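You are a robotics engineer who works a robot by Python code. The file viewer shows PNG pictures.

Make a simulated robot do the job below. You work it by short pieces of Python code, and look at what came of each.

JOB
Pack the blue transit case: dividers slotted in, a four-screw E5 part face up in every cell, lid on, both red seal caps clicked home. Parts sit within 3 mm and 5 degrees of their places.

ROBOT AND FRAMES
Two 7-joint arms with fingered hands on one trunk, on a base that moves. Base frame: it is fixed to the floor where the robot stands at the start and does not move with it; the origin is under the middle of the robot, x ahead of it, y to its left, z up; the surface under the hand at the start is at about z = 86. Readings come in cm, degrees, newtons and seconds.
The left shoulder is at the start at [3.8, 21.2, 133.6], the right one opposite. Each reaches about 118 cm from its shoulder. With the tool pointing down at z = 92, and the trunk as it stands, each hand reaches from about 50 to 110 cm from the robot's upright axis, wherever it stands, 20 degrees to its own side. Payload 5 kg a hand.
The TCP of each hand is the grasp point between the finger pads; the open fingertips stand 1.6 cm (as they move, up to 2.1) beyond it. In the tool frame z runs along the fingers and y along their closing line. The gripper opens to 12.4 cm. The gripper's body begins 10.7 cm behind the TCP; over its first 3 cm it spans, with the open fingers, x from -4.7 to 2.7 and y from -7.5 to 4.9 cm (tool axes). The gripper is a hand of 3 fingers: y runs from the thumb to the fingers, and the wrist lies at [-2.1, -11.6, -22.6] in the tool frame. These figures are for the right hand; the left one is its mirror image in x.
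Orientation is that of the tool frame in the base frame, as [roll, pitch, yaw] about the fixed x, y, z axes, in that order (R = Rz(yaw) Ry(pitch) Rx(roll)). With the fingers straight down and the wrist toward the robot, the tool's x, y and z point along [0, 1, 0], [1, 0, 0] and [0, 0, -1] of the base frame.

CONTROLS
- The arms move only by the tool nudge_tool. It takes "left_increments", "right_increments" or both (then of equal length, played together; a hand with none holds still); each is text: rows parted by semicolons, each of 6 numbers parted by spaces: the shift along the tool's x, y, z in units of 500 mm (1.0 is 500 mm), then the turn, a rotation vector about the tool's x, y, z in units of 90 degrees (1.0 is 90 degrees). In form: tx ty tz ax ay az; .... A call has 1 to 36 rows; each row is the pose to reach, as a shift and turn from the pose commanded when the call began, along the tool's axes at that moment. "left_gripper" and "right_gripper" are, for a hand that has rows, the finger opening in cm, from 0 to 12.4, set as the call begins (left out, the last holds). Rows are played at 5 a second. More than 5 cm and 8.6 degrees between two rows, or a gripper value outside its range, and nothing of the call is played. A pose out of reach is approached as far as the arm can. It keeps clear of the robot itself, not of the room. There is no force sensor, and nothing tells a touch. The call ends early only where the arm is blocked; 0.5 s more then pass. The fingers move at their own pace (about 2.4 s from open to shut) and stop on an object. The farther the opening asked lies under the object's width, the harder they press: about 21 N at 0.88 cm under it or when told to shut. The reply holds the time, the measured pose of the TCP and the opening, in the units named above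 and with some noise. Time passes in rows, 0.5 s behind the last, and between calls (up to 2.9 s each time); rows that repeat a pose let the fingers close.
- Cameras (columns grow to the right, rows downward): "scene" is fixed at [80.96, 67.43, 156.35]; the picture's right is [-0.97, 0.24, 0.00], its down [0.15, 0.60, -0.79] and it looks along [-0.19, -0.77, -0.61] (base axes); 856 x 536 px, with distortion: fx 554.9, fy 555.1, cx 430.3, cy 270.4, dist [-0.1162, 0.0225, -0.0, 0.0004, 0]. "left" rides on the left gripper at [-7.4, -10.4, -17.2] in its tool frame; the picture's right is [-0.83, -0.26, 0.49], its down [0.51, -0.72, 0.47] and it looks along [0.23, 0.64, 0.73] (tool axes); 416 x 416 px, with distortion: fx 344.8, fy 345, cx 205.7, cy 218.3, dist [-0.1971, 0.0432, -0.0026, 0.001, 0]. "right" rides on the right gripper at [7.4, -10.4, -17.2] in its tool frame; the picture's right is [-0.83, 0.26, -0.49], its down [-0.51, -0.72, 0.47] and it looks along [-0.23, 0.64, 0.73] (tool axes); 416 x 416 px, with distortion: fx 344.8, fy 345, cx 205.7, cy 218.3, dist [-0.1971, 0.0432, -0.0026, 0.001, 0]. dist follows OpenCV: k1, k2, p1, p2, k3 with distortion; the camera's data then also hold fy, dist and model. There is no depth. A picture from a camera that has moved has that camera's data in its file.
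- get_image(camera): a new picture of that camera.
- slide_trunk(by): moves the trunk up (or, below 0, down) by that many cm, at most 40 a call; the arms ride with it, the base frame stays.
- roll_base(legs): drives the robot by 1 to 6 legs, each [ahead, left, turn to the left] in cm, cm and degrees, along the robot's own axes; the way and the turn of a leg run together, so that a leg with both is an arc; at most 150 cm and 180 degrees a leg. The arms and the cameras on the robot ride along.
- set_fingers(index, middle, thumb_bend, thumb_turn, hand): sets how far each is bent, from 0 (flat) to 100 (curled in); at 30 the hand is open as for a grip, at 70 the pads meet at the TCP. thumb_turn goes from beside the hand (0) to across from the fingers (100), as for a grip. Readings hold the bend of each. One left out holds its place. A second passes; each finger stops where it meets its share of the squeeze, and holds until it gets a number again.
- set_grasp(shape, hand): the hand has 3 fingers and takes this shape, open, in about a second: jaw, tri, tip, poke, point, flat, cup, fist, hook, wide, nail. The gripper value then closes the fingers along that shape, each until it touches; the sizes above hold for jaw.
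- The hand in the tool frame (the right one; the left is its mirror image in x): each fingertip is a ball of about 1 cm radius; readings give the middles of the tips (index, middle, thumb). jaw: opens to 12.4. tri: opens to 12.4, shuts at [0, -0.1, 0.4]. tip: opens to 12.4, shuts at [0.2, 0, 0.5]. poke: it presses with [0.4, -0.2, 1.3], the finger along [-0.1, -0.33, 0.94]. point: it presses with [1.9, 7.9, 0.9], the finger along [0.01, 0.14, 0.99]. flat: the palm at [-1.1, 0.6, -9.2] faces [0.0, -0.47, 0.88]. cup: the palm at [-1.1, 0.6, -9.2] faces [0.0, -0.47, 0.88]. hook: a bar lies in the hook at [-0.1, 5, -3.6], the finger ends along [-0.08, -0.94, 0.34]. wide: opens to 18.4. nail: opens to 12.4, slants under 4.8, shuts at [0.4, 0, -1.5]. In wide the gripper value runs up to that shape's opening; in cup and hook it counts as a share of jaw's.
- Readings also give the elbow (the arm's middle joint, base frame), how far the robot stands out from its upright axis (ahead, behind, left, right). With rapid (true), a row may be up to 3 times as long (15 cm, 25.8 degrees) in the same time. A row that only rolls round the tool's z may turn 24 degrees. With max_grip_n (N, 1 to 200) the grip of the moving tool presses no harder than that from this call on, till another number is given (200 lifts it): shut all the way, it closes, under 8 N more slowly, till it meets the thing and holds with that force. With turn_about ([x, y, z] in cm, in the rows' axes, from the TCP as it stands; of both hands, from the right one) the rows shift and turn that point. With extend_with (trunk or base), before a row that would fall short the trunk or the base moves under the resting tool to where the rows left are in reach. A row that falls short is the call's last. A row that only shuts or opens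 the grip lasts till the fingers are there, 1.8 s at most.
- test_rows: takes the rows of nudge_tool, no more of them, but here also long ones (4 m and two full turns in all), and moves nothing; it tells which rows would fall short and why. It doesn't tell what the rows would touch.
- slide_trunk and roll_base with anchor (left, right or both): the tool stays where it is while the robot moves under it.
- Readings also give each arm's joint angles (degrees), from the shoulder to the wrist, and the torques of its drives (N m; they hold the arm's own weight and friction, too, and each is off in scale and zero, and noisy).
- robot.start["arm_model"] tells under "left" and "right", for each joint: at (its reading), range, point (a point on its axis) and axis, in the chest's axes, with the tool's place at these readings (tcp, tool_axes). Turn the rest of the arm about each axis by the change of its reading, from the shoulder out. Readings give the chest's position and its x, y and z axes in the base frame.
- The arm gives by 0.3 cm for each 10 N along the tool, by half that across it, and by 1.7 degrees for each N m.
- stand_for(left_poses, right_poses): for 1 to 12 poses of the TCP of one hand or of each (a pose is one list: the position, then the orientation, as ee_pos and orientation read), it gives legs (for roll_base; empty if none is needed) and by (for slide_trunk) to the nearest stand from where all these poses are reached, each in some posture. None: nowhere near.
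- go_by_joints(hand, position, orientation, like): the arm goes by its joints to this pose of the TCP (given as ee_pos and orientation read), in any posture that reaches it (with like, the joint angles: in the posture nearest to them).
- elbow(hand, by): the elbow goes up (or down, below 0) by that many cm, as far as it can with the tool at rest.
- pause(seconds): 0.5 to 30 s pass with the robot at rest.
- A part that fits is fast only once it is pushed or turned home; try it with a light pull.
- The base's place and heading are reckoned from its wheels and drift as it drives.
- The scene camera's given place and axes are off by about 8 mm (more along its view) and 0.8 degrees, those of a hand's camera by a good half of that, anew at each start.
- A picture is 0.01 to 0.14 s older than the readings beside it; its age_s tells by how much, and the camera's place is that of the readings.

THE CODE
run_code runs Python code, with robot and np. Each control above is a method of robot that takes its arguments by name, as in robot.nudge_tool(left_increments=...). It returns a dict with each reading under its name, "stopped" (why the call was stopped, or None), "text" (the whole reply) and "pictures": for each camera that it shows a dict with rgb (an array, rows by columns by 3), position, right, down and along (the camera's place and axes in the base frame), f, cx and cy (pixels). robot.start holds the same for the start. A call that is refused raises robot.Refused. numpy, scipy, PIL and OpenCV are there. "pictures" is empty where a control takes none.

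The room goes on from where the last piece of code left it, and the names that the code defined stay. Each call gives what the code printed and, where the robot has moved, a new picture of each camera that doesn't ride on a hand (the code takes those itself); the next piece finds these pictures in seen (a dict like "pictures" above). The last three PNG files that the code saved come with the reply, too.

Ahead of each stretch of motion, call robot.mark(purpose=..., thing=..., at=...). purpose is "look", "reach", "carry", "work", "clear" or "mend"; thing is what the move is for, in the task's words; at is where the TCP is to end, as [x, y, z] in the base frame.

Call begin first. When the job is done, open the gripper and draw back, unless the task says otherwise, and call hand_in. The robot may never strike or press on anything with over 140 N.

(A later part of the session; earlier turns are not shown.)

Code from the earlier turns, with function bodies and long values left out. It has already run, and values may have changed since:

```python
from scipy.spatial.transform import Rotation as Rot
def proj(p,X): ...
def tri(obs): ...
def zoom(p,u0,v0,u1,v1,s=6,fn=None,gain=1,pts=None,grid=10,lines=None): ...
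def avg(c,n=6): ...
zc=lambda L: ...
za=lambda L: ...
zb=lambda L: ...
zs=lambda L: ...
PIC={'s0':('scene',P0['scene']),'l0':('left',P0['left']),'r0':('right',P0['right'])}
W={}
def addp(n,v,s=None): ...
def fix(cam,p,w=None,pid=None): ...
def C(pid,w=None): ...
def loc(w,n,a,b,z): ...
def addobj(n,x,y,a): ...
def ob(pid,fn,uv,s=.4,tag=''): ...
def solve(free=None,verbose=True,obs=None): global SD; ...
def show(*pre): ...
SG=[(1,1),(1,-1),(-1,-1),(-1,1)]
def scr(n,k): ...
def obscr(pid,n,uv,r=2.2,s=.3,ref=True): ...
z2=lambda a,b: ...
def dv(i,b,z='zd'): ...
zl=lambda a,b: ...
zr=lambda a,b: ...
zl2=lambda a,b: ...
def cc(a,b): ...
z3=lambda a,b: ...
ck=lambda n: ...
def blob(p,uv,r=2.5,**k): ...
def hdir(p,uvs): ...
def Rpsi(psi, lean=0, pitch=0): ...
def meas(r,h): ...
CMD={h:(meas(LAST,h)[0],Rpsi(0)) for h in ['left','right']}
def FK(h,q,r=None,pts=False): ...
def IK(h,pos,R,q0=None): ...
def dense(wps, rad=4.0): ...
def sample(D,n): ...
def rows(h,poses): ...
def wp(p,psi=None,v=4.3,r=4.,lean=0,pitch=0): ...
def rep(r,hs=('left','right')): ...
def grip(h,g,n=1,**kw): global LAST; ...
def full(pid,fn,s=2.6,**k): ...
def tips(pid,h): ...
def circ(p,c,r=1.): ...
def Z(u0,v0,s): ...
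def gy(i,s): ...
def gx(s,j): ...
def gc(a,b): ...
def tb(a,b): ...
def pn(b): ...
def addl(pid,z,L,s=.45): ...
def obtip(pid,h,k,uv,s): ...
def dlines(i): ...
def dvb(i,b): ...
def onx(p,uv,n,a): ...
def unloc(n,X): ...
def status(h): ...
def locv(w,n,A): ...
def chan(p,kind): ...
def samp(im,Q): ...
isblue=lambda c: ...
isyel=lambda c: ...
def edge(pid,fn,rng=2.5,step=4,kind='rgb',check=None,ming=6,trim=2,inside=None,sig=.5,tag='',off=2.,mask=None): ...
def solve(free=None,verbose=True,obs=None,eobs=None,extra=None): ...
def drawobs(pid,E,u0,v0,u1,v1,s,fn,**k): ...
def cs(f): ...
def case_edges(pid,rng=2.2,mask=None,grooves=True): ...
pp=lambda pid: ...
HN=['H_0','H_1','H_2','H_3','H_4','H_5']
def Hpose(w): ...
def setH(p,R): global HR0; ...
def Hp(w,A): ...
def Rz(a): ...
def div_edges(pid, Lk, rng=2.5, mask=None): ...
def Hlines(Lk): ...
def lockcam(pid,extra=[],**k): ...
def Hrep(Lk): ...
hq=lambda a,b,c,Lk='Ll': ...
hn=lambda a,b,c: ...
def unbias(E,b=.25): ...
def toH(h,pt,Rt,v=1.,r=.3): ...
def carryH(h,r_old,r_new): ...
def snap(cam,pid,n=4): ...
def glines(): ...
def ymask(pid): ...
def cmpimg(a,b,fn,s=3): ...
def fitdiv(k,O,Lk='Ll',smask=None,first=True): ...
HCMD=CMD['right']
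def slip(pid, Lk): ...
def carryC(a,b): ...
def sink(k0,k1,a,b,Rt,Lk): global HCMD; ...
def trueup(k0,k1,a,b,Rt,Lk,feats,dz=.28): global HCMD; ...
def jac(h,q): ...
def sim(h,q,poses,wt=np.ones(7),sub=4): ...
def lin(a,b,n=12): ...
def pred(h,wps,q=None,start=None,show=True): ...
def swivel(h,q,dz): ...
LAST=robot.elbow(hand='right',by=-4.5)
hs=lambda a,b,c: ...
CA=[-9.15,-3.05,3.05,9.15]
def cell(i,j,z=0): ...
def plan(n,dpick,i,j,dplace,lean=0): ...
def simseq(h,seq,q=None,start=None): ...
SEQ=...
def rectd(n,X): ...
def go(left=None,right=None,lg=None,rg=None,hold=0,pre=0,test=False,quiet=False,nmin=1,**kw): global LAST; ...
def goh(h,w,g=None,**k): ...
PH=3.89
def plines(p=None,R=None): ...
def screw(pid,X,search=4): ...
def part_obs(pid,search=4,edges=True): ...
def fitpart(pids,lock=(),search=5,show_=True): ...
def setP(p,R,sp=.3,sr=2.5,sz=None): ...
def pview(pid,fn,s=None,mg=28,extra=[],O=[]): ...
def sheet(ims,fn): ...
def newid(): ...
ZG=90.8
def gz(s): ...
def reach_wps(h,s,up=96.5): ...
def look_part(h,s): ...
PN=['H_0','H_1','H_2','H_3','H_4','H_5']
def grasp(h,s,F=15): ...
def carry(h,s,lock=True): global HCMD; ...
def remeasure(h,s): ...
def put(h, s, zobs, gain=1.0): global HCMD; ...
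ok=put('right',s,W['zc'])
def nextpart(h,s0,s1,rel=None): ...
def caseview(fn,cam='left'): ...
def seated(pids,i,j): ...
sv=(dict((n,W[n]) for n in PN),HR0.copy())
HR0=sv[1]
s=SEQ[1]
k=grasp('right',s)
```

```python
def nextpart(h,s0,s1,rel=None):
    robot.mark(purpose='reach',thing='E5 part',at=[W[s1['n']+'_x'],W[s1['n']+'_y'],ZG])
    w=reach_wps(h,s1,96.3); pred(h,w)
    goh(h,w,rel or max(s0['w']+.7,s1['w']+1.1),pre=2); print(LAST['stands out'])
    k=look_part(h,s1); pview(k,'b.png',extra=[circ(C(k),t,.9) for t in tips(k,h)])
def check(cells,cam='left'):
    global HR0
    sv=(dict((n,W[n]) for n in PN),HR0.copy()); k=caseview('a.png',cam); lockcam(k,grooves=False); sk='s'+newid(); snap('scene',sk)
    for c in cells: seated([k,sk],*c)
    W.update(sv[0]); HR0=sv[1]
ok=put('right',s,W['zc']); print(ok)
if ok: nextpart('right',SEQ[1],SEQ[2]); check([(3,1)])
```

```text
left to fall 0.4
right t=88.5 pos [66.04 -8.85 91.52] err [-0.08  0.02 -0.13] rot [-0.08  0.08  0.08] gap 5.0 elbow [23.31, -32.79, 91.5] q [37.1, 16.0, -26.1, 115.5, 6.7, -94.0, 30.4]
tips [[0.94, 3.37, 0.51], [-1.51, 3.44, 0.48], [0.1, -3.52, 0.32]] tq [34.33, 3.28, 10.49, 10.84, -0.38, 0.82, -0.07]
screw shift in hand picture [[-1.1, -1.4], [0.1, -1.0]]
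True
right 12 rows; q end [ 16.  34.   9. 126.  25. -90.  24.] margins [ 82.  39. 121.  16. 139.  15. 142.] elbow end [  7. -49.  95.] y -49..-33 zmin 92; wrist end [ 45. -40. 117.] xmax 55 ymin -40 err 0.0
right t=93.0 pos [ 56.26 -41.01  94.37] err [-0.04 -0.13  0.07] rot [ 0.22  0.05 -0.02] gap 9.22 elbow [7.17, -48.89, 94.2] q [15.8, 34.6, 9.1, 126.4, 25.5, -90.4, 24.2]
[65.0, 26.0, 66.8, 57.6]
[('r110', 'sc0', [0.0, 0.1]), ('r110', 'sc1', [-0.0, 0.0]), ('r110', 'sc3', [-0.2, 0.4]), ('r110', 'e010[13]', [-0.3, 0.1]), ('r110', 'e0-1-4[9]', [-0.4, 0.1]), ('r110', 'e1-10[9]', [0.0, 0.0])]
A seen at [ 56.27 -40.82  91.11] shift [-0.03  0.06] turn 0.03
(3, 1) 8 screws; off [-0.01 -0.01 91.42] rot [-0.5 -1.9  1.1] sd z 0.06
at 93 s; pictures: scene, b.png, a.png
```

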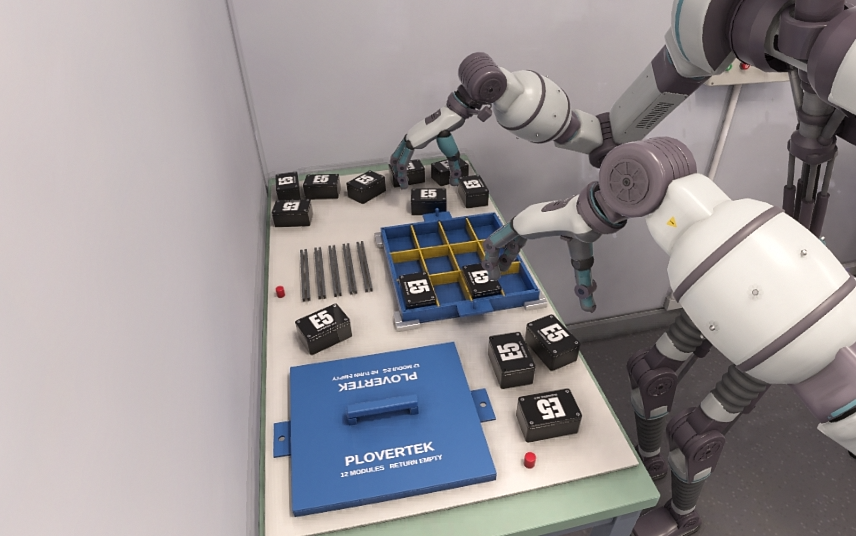

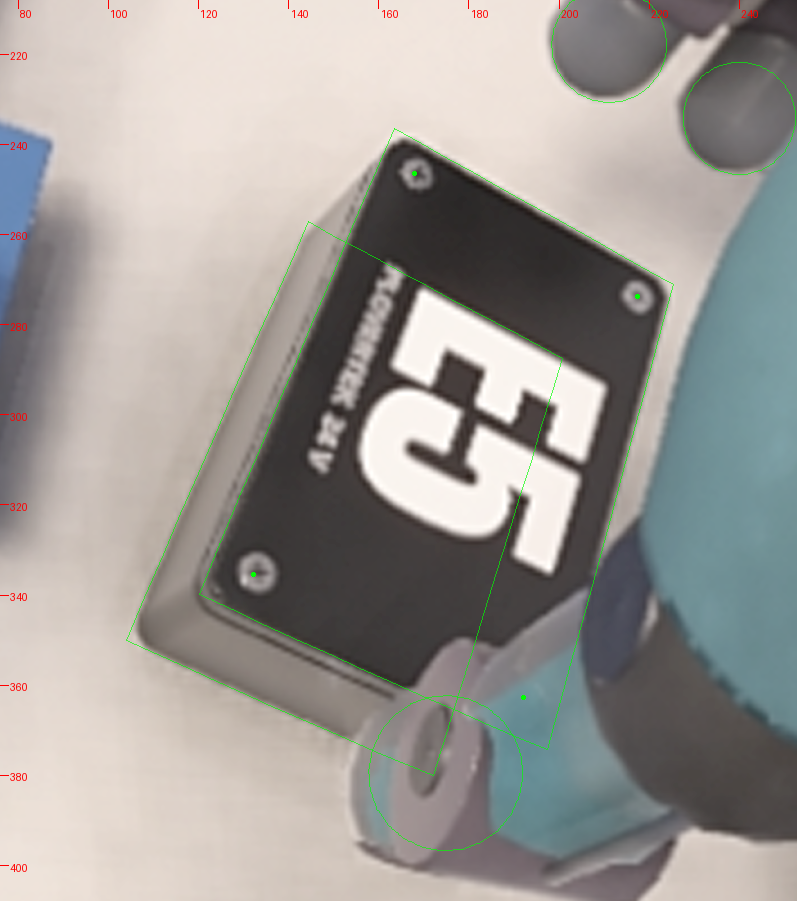

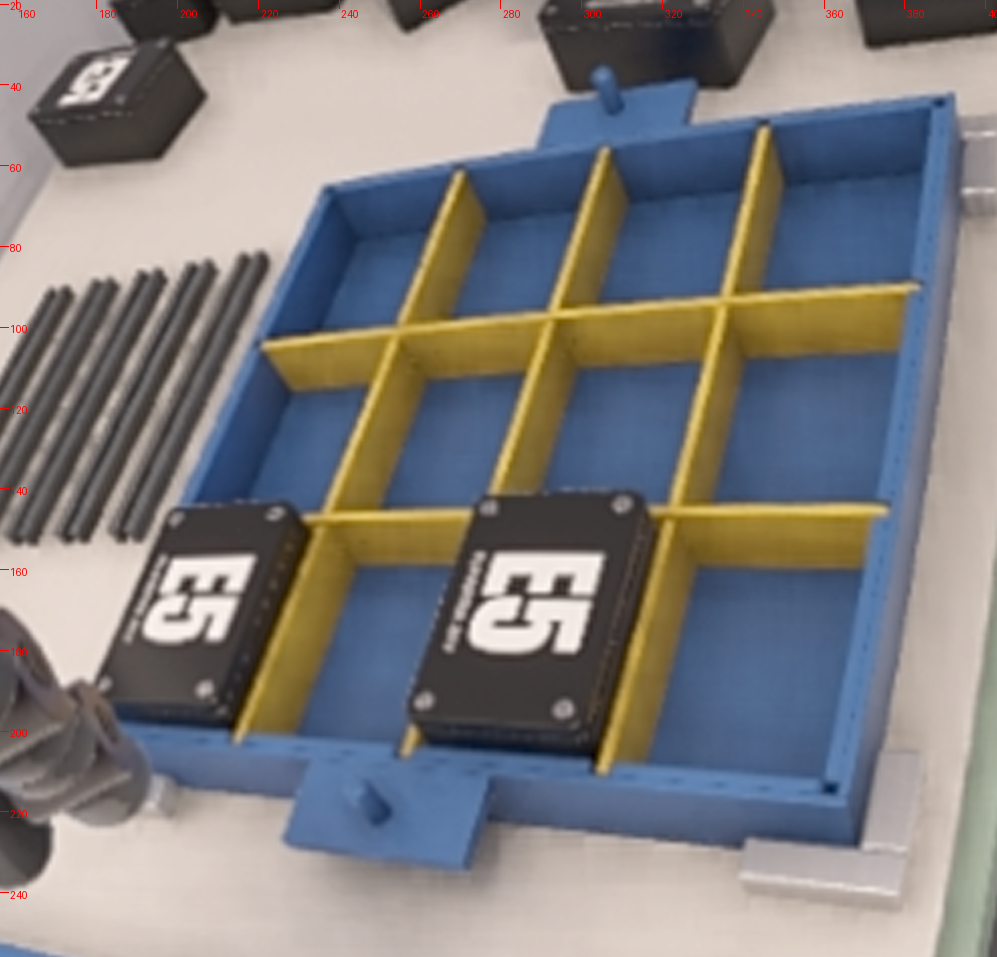

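```python
def cycle(h,s):
    k=grasp(h,s)
    assert abs(LAST[h+'_finger_gap']-s['w']+.4)<.45
    carry(h,s); print(LAST['stands out'])
s=SEQ[2]; cycle('right',s)
```

```text
right t=94.2 pos [ 56.18 -40.85  90.74] err [-0.11 -0.   -0.06] rot [ 0.22  0.05 -0.02] gap 9.22 elbow [5.12, -47.94, 93.98] q [13.4, 33.4, 8.2, 124.4, 23.5, -86.1, 23.6]
right t=95.7 pos [ 56.18 -40.85  90.76] err [-0.11 -0.   -0.04] rot [ 0.1  -0.02  0.08] gap 7.64 elbow [5.12, -47.94, 93.98] q [13.4, 33.4, 8.3, 124.4, 23.5, -86.1, 23.6]
tips [[0.9, 4.7, 0.56], [-1.57, 4.67, 0.51], [-0.02, -5.0, 0.4]] [46.0, 46.0, 45.0, 99.0]
[('r113', 'sc0', [0.1, -0.2]), ('r113', 'sc3', [-0.0, 0.1])]
in grip: shift [-0.09  0.13 -0.02] turn [-0.02, 0.43, 0.66]
right t=99.8 pos [ 53.54 -26.03  94.6 ] err [0.02 0.02 0.09] rot [-0.12 -0.11 -0.14] gap 7.65 elbow [17.1, -53.65, 100.86] q [32.2, 43.1, -10.7, 113.5, 82.5, -94.3, -53.5]
case edge points 161
[('r114', 'sc0', [-0.0, -0.2]), ('r114', 'sc3', [-0.2, 0.2]), ('l114', 'sc0', [0.1, 0.1]), ('l114', 'sc1', [-1.4, 0.4]), ('l114', 'sc3', [0.0, -0.4])]
bottom middle vs cell [ 0.06  0.05 90.9 ] rot err [ 0.81 -1.48 -0.6 ] sd [0.02, 0.03, 0.05, 0.57, 1.23, 0.32]
[60.7, 26.0, 66.8, 62.8]
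at 100 s; pictures: scene, a.png
```

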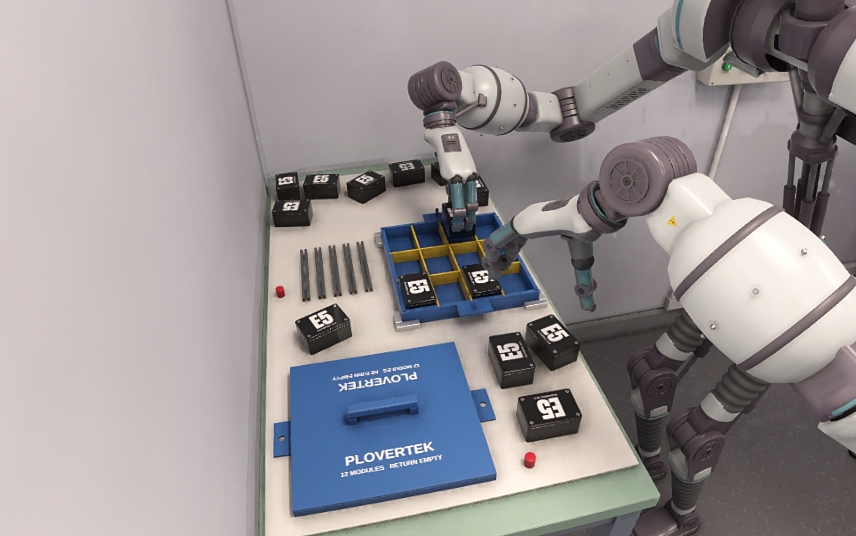

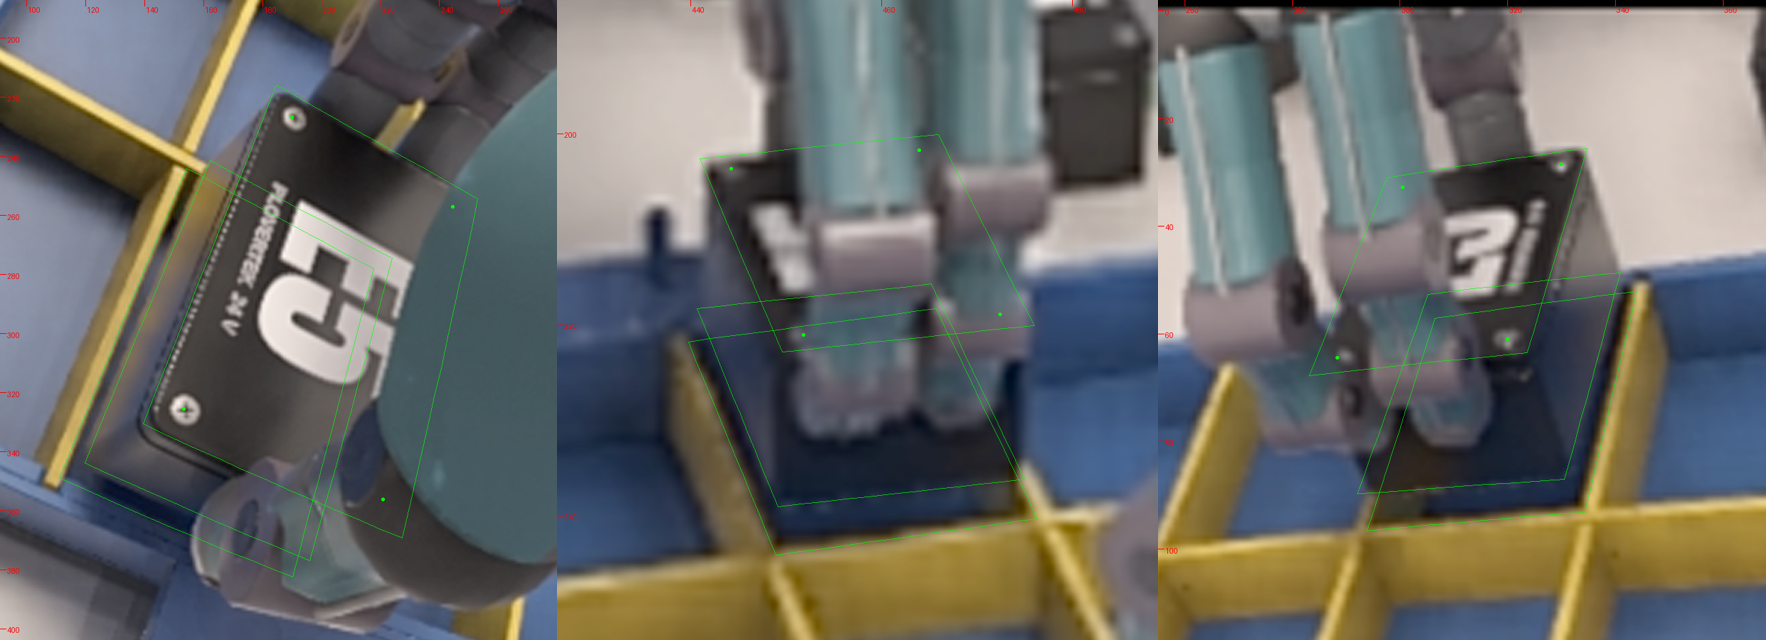

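```python
ok=put('right',s,W['zc']); print(ok)
if ok: nextpart('right',SEQ[2],SEQ[3]); check([(1,-1)])
```

```text
left to fall 0.69
right t=101.1 pos [ 53.51 -26.18  91.73] err [-0.   -0.11  0.03] rot [ 0.01 -0.14  0.16] gap 7.65 elbow [16.37, -53.04, 99.97] q [31.3, 42.6, -12.1, 111.4, 81.3, -93.3, -55.9]
tips [[0.9, 4.7, 0.56], [-1.57, 4.67, 0.51], [-0.02, -5.0, 0.4]] tq [29.77, 22.63, 17.54, 7.76, 1.02, 0.37, 0.02]
screw shift in hand picture [[-0.1, -0.2], [-0.2, 0.2]]
True
right 13 rows; q end [ 73.  32. -20.  44.  71. -87. -90.] margins [ 97.  55. 127.  31.  81.  19.  82.] elbow end [ 40. -45. 114.] y -53..-45 zmin 100; wrist end [ 83. -55. 117.] xmax 83 ymin -55 err 0.0
right t=105.4 pos [ 87.29 -44.46  94.27] err [-0.13 -0.03 -0.03] rot [ 0.1  -0.02 -0.02] gap 8.86 elbow [40.4, -45.54, 113.78] q [73.0, 31.8, -20.2, 43.5, 71.3, -87.4, -90.1]
[91.7, 26.0, 66.8, 64.1]
[('r116', 'sc0', [-0.3, -0.1]), ('r116', 'sc2', [-0.1, -0.0]), ('r116', 'sc3', [0.2, 0.3]), ('r116', 'e110[18]', [0.0, 0.1])]
D seen at [ 87.34 -44.44  90.96] shift [-0.08 -0.01] turn -0.27
(1, -1) 7 screws; off [ 0.11 -0.04 91.36] rot [ 0.  -0.1 -0.3] sd z 0.07
at 105 s; pictures: scene, b.png, a.png
```

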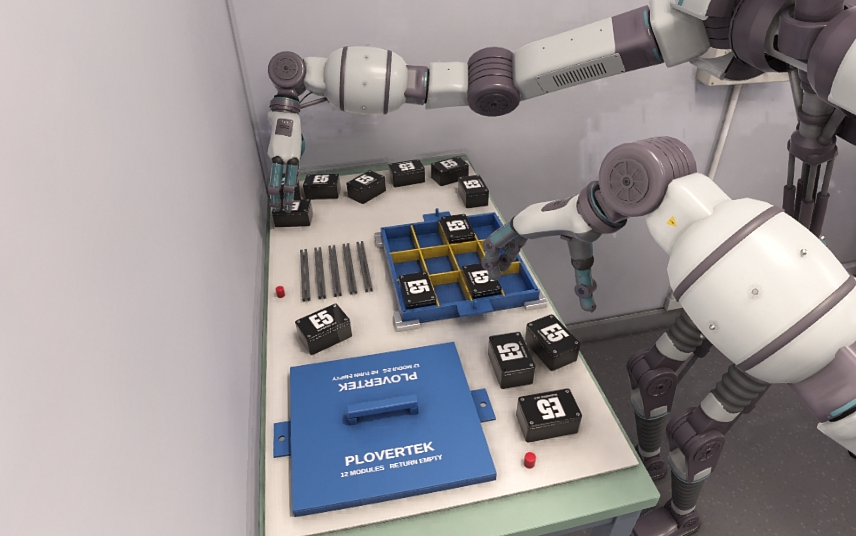

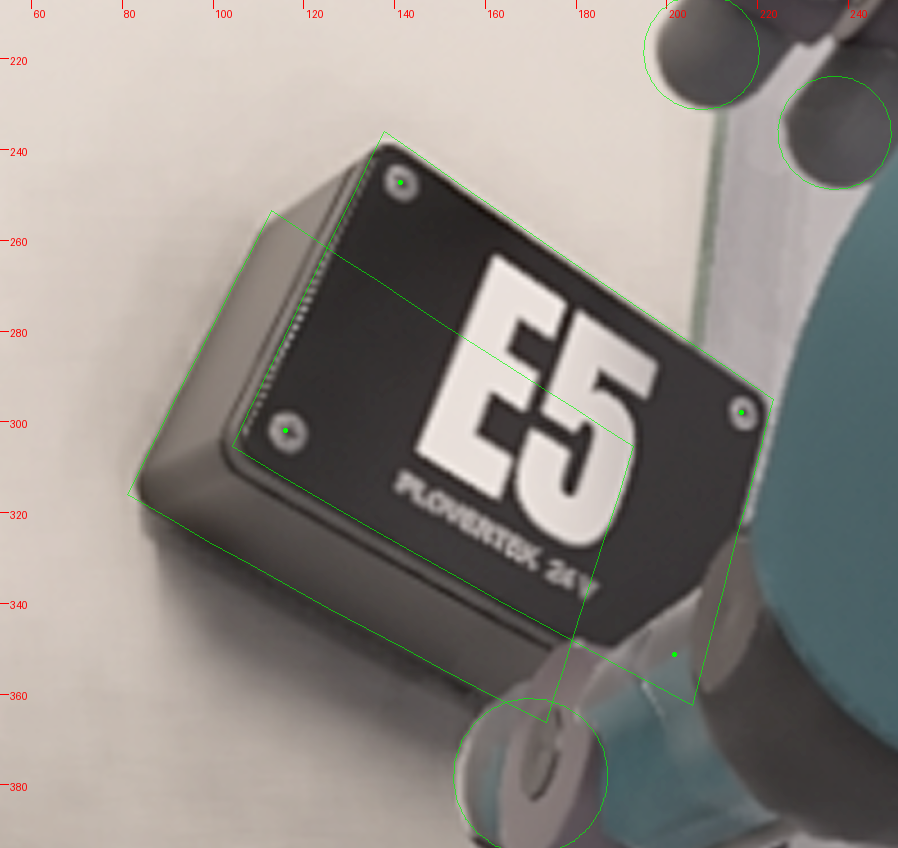

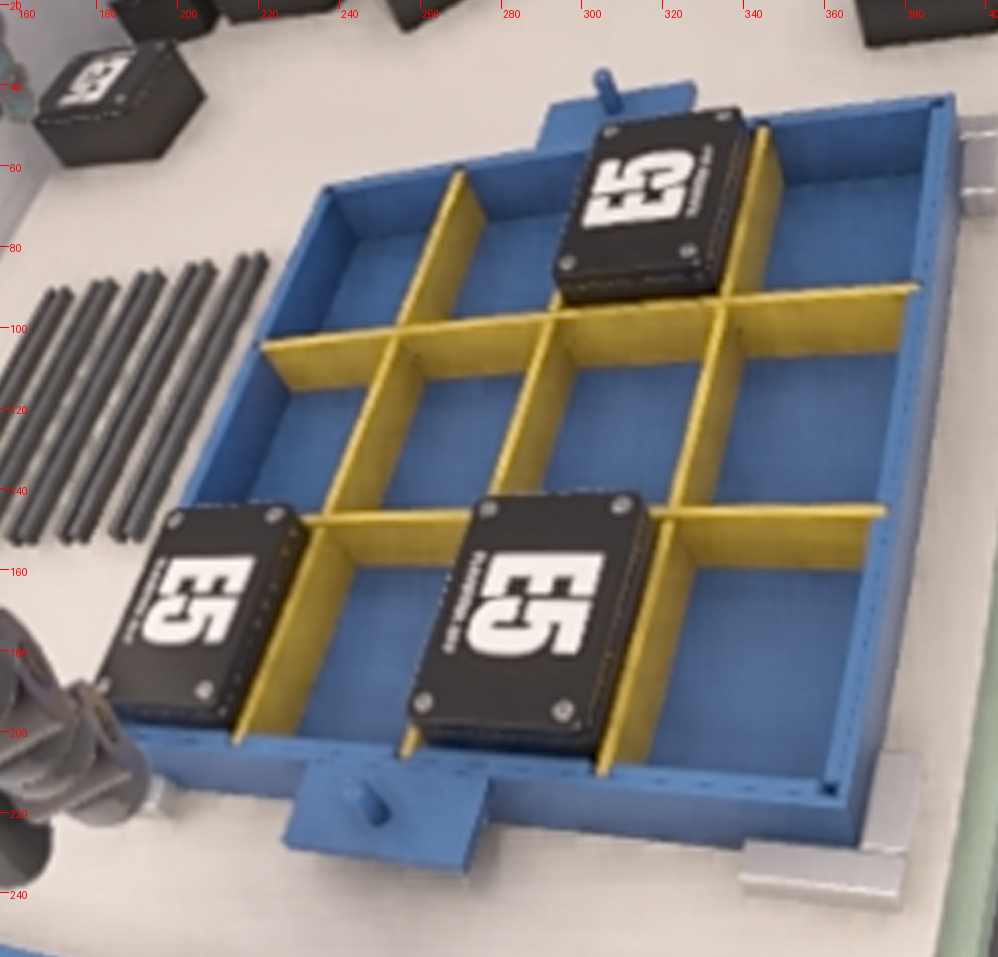

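```python
s=SEQ[3]; cycle('right',s)
```

```text
right t=106.6 pos [ 87.36 -44.38  90.46] err [-0.02  0.05 -0.06] rot [-0.02 -0.1  -0.04] gap 6.51 elbow [40.34, -44.36, 112.69] q [72.0, 30.8, -20.1, 40.4, 70.9, -85.0, -93.1]
right t=107.9 pos [ 87.36 -44.38  90.47] err [-0.02  0.05 -0.05] rot [-0.02 -0.1  -0.04] gap 4.94 elbow [40.34, -44.36, 112.69] q [72.0, 30.8, -20.1, 40.4, 70.9, -84.9, -93.1]
tips [[0.9, 3.37, 0.57], [-1.62, 3.43, 0.45], [0.04, -3.55, 0.3]] [54.0, 54.0, 54.0, 100.0]
[('r119', 'sc2', [-0.2, -0.1]), ('r119', 'sc3', [0.2, 0.2]), ('r119', 'e0-1-4[8]', [-0.0, 0.1]), ('r119', 'e110[6]', [-0.1, 0.1])]
in grip: shift [-0.03  0.1   0.01] turn [-0.01, 0.4, 0.3]
right t=111.6 pos [ 65.54 -26.58  94.16] err [ 0.03 -0.07 -0.05] rot [-0.01 -0.01  0.12] gap 4.92 elbow [20.96, -44.17, 95.11] q [35.4, 30.0, -17.9, 119.0, 12.7, -95.1, 23.0]
case edge points 83
[('r120', 'sc2', [-0.0, -0.1]), ('r120', 'sc3', [0.1, 0.0]), ('s120', 'sc1', [-0.1, -0.2]), ('s120', 'sc2', [0.1, -0.1]), ('s120', 'sc3', [0.2, 0.1]), ('s120', 'e010[4]', [-0.1, 0.1]), ('l120', 'sc2', [0.2, 0.1])]
bottom middle vs cell [-0.16 -0.17 90.76] rot err [-0.69 -0.29  0.09] sd [0.04, 0.03, 0.05, 0.57, 0.69, 0.44]
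[73.5, 26.0, 66.8, 53.1]
at 112 s; pictures: scene, a.png
```

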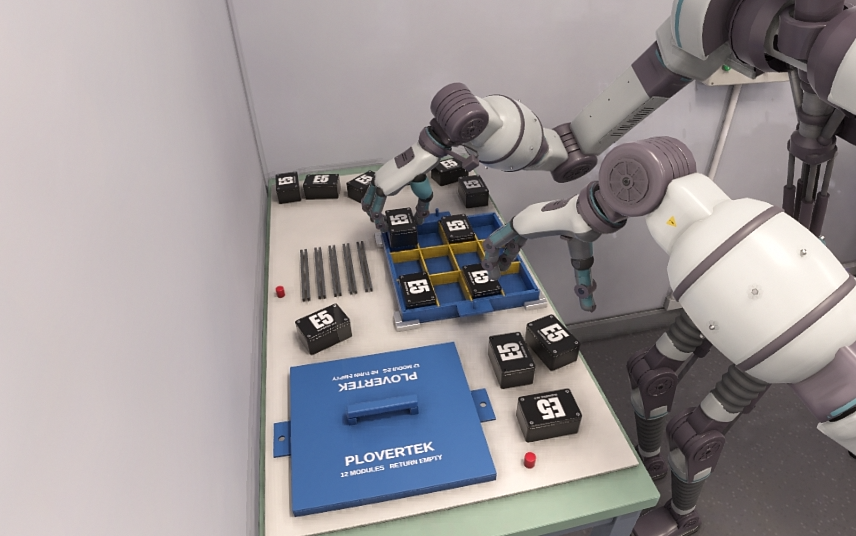

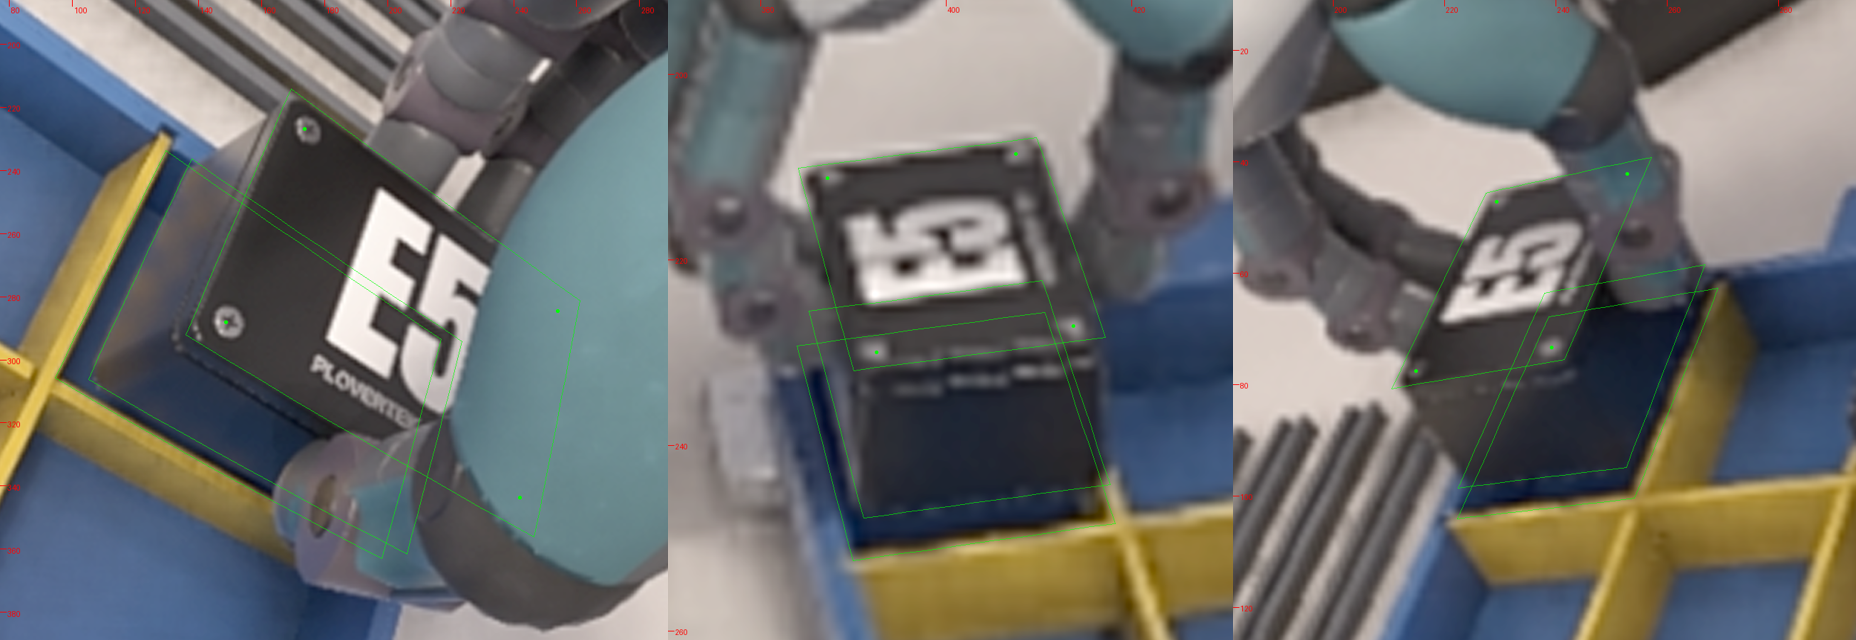

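```python
ok=put('right',s,W['zc']); print(ok)
if ok: nextpart('right',SEQ[3],SEQ[4]); check([(3,-1)])
```

```text
left to fall 1.03
right t=112.8 pos [ 65.63 -26.3   91.68] err [-0.05  0.07 -0.19] rot [0.15 0.03 0.17] gap 4.92 elbow [19.97, -44.01, 94.47] q [33.7, 29.7, -18.2, 117.4, 11.9, -92.0, 23.2]
tips [[0.9, 3.37, 0.57], [-1.62, 3.43, 0.45], [0.02, -3.6, 0.42]] tq [32.1, 13.89, 14.47, 10.46, -0.67, 0.75, 0.14]
screw shift in hand picture [[0.0, -0.1]]
True
right 11 rows; q end [ 37.  30.   2. 102.   1. -99.  48.] margins [101.  53. 129.  25. 151.  14. 124.] elbow end [ 22. -45.  96.] y -45..-44 zmin 95; wrist end [ 61. -44. 117.] xmax 61 ymin -44 err 0.0
right t=117.1 pos [ 69.24 -51.69  94.24] err [-0.14 -0.08 -0.06] rot [ 0.    0.   -0.18] gap 6.39 elbow [21.67, -45.1, 95.81] q [36.7, 29.6, 2.2, 102.1, 0.5, -99.2, 47.2]
[75.3, 26.0, 66.8, 60.2]
[('r122', 'sc0', [-0.3, 0.3]), ('r122', 'sc1', [-0.0, 0.3]), ('r122', 'e11-4[14]', [-0.2, 0.1])]
G seen at [ 69.36 -51.62  90.96] shift [-0.02 -0.02] turn -0.65
(3, -1) 4 screws; off [ 0.07 -0.03 91.33] rot [-0.1 -0.  -0.4] sd z 0.09
at 117 s; pictures: scene, b.png, a.png
```

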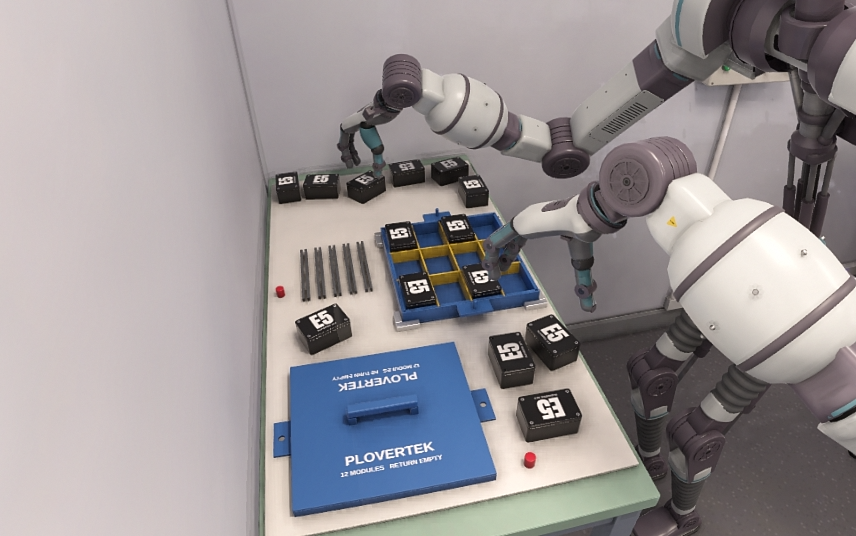

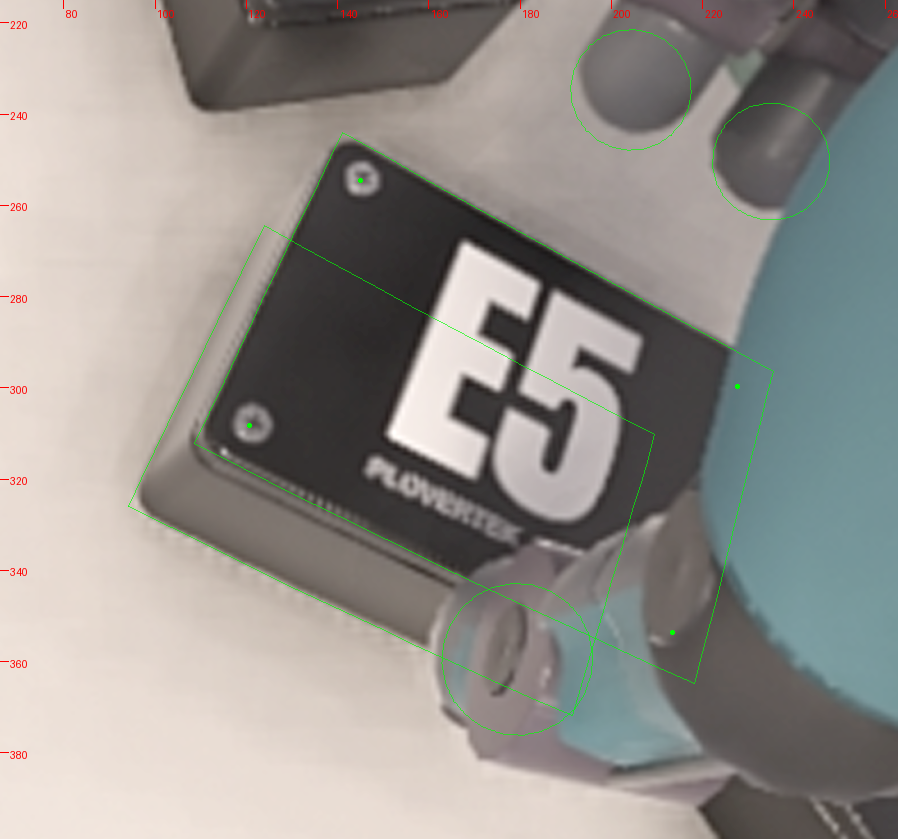

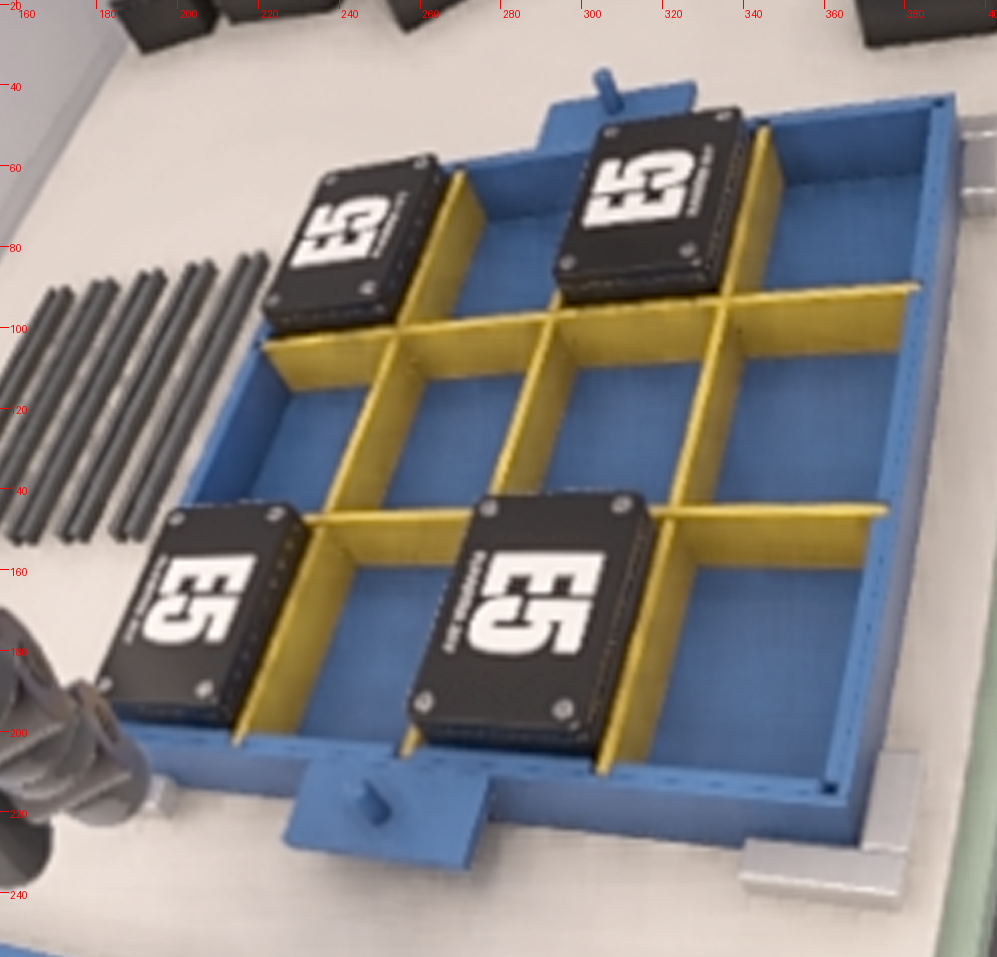

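```python
def carry(h,s):
    global HCMD
    HCMD=CMD[h]; c=CMD[h]; hp,R=Hpose(W)
    Rt=Rz(s['psi2']-s['psi']+W[s['n']+'_a']); s['Rt']=Rt
    t=toH(h,cell(*s['cell'],91.55+PH),Rt)
    robot.mark(purpose='carry',thing='E5 part',at=list(cell(*s['cell'],91.6)))
    w=[wp(c[0]+[0,0,2],c[1],v=1.6,r=.5),wp([c[0][0],c[0][1],97.8],c[1],v=3,r=2.)]+s.get('via',[])+[wp([t[0][0],t[0][1],97.8],t[1],r=1.8),wp(t[0],t[1],v=2)]
    pred(h,w); goh(h,w); return remeasure(h,s)
s=SEQ[4]; cycle('right',s)
```

```text
right t=118.3 pos [ 69.36 -51.63  90.75] err [-0.01 -0.02 -0.05] rot [-0.02 -0.14  0.02] gap 6.39 elbow [20.3, -44.32, 94.99] q [34.6, 28.7, 2.1, 100.4, -0.4, -95.5, 48.0]
right t=119.4 pos [ 69.35 -51.63  90.72] err [-0.02 -0.02 -0.08] rot [-0.02 -0.14  0.02] gap 5.11 elbow [20.3, -44.32, 94.99] q [34.6, 28.7, 2.1, 100.4, -0.4, -95.5, 48.0]
tips [[0.92, 3.53, 0.49], [-1.54, 3.6, 0.52], [-0.01, -3.45, 0.27]] [54.0, 53.0, 54.0, 100.0]
[('r125', 'sc0', [0.1, -0.2]), ('r125', 'sc1', [-0.1, 0.2])]
in grip: shift [-0.12  0.09  0.01] turn [-0.21, -0.24, -0.14]
right 14 rows; q end [  25.   25.  -17.  136.   12. -101.   31.] margins [ 91.  48. 130.   8. 151.  10. 124.] elbow end [ 14. -40.  91.] y -45..-40 zmin 91; wrist end [ 42. -19. 118.] xmax 61 ymin -44 err 0.0
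right t=122.6 pos [ 53.8  -17.34  95.26] err [ 0.04 -0.02 -0.02] rot [-0.12  0.19  0.16] gap 4.94 elbow [14.32, -40.48, 90.88] q [25.6, 24.8, -17.2, 135.5, 12.3, -101.5, 30.4]
case edge points 69
[('r126', 'sc0', [0.0, 0.1]), ('r126', 'sc1', [-0.2, 0.1]), ('r126', 'e1-10[4]', [-0.1, 0.1]), ('s126', 'sc1', [-0.2, -0.0]), ('s126', 'sc2', [0.2, 1.7]), ('s126', 'sc3', [0.0, -0.1]), ('l126', 'sc0', [-0.1, 0.2]), ('l126', 'sc1', [-0.7, -0.8]), ('l126', 'sc2', [-0.2, -0.4])]
bottom middle vs cell [ 0.08  0.09 91.7 ] rot err [ 0.09  0.73 -0.25] sd [0.03, 0.02, 0.04, 0.6, 0.55, 0.31]
[61.8, 26.0, 66.8, 48.7]
at 123 s; pictures: scene, a.png
```

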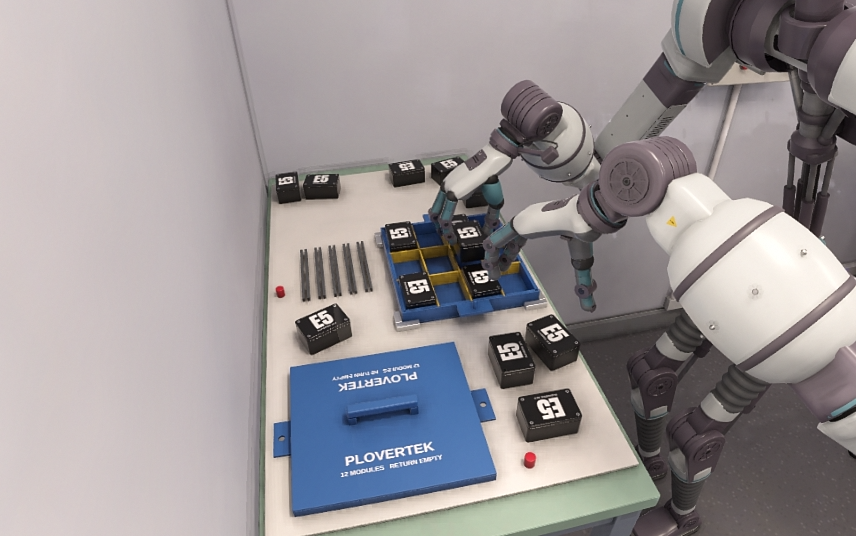

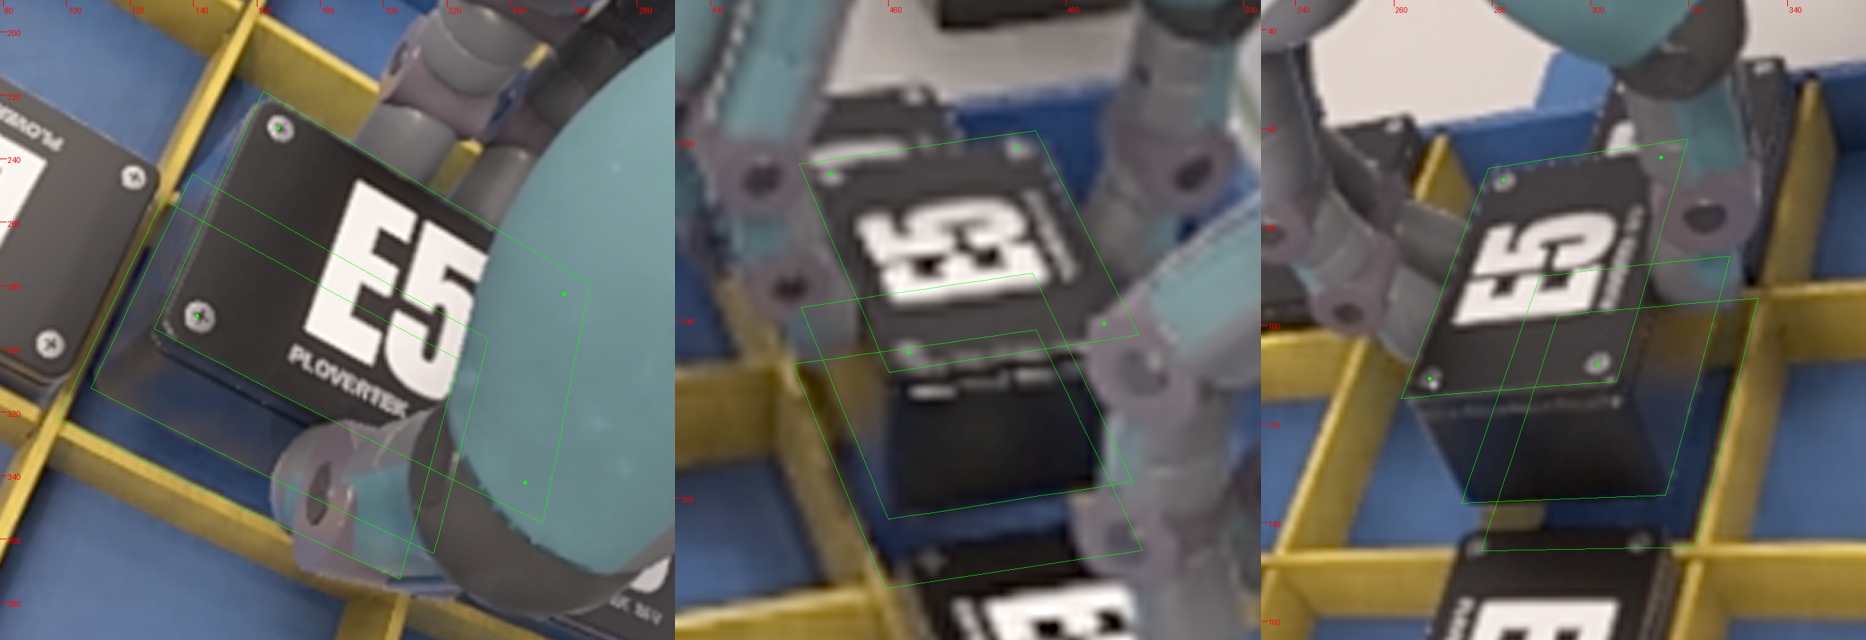

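```python
ok=put('right',s,89.9); print(ok)
if ok: nextpart('right',SEQ[4],SEQ[5]); check([(1,0)])
```

```text
left to fall 0.5
right t=124.1 pos [ 53.58 -17.36  91.41] err [-0.07  0.04 -0.07] rot [-0.19  0.06 -0.19] gap 4.94 elbow [11.21, -40.61, 90.64] q [21.5, 25.4, -17.8, 133.6, 10.0, -95.5, 30.5]
tips [[0.91, 3.41, 0.48], [-1.62, 3.51, 0.59], [-0.01, -3.45, 0.27]] tq [22.81, 10.15, 9.04, 10.65, -0.37, 0.74, 0.04]
screw shift in hand picture [[0.0, 0.0], [-0.2, 0.1]]
True
right 16 rows; q end [ 60.  18.   3.  65. -21. -87.  79.] margins [ 88.  41. 129.   8. 143.  14.  93.] elbow end [ 38. -36. 103.] y -41..-36 zmin 91; wrist end [ 79. -45. 115.] xmax 79 ymin -45 err 0.0
right t=129.4 pos [ 88.1  -56.9   94.37] err [-0.03 -0.22  0.07] rot [0.29 0.2  0.25] gap 9.29 elbow [37.73, -36.47, 103.44] q [60.0, 18.6, 2.9, 64.9, -20.7, -86.7, 79.1]
[91.1, 26.0, 66.8, 66.0]
[('r128', 'sc0', [-0.1, 0.2]), ('r128', 'sc3', [0.0, -0.1])]
I seen at [ 88.05 -56.79  90.96] shift [-0.07 -0.11] turn -0.14
(1, 0) 7 screws; off [ 0.   -0.08 91.35] rot [-0.3  0.4 -0.2] sd z 0.07
at 129 s; pictures: scene, b.png, a.png
```

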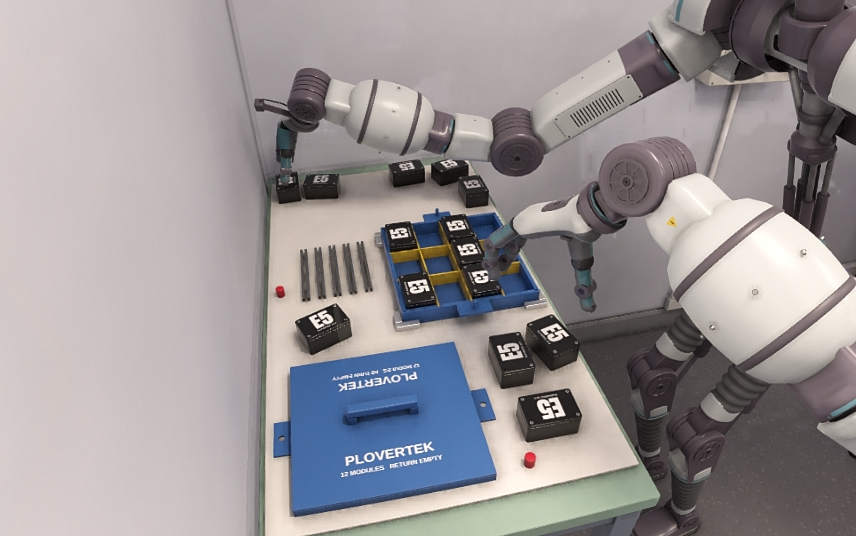

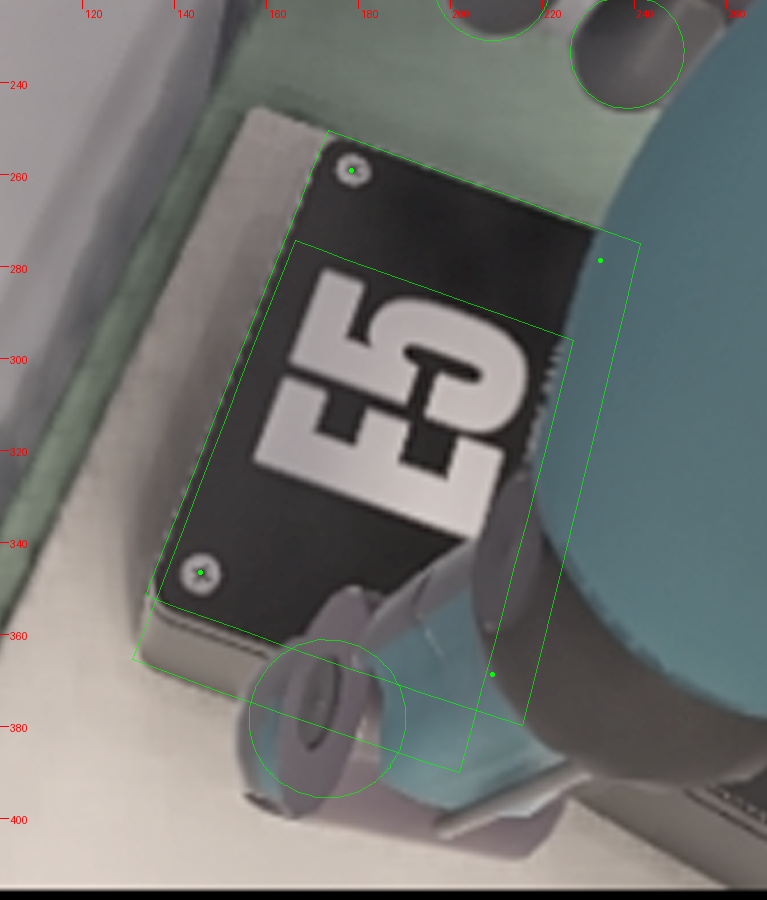

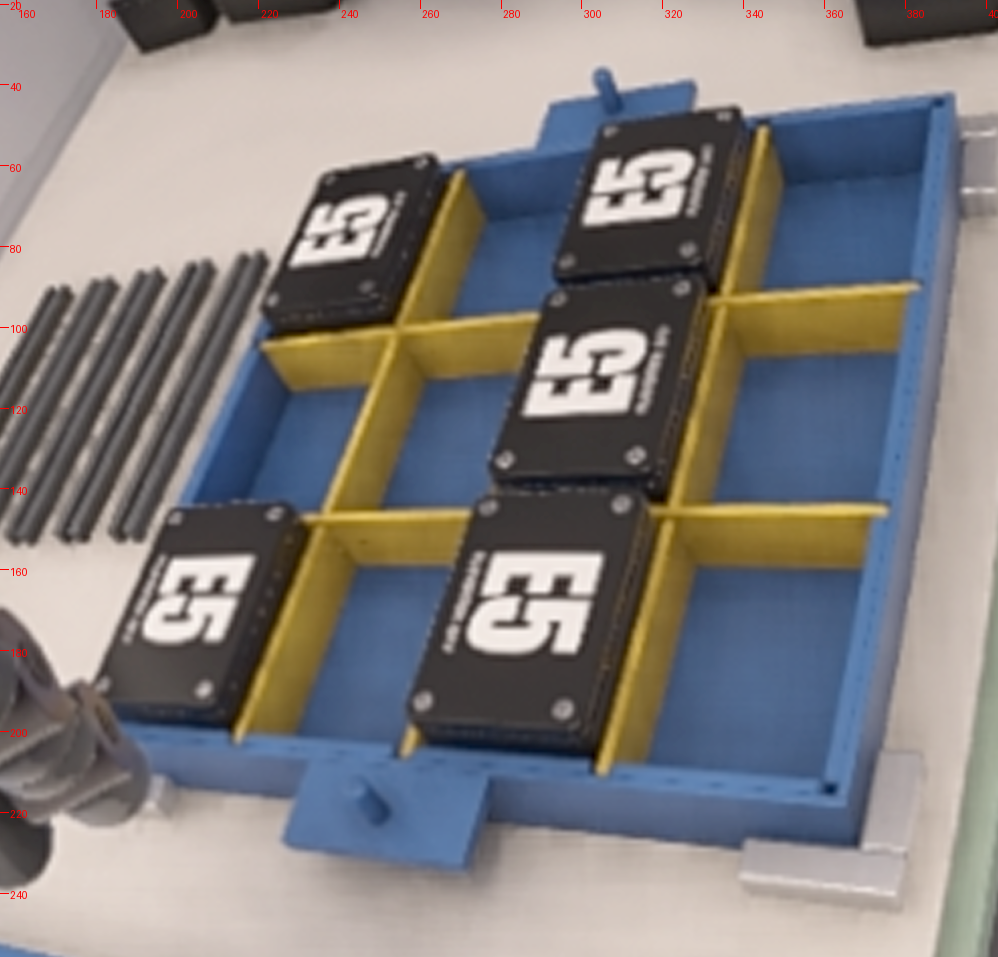

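```python
s=SEQ[5]
for cl in [(2,-1)]:
    c=CMD['right']; R2=Rpsi(s['psi2'],s['lean'])
    w=[wp([c[0][0],c[0][1],97.5],c[1]),wp(cell(*cl,97.5),R2,r=1.8),wp(cell(*cl,92),R2)]
    go(right=w,test=True); pred('right',w)
c=CMD['right']; w=[wp([c[0][0],c[0][1],97.5],c[1]),wp(cell(2,-1,97.5),Rpsi(-50,17),r=1.8),wp(cell(2,-1,97.5),Rpsi(-1.4,17))]; pred('right',w)
```

```text
14 rows every row is in reach
right fingertips at the last pose, as now bent (base frame): [[60.4, -31.9, 91.8], [58.0, -31.9, 91.1], [59.8, -20.7, 91.6]]
right 14 rows; q end [  26.   -3.   -7.  120.  -44. -112.   80.] margins [ 92.  20. 139.  22. 119.   0.  92.] elbow end [ 15. -19.  87.] y -37..-19 zmin 87; wrist end [ 51. -15. 113.] xmax 79 ymin -45 err 1.5
right 19 rows; q end [ 24.  27.   3. 126.  37. -90.  25.] margins [ 89.  38. 143.  12. 127.  10.  93.] elbow end [ 13. -43.  92.] y -43..-33 zmin 89; wrist end [ 48. -35. 118.] xmax 79 ymin -45 err 0.0
at 129 s; pictures: scene
```

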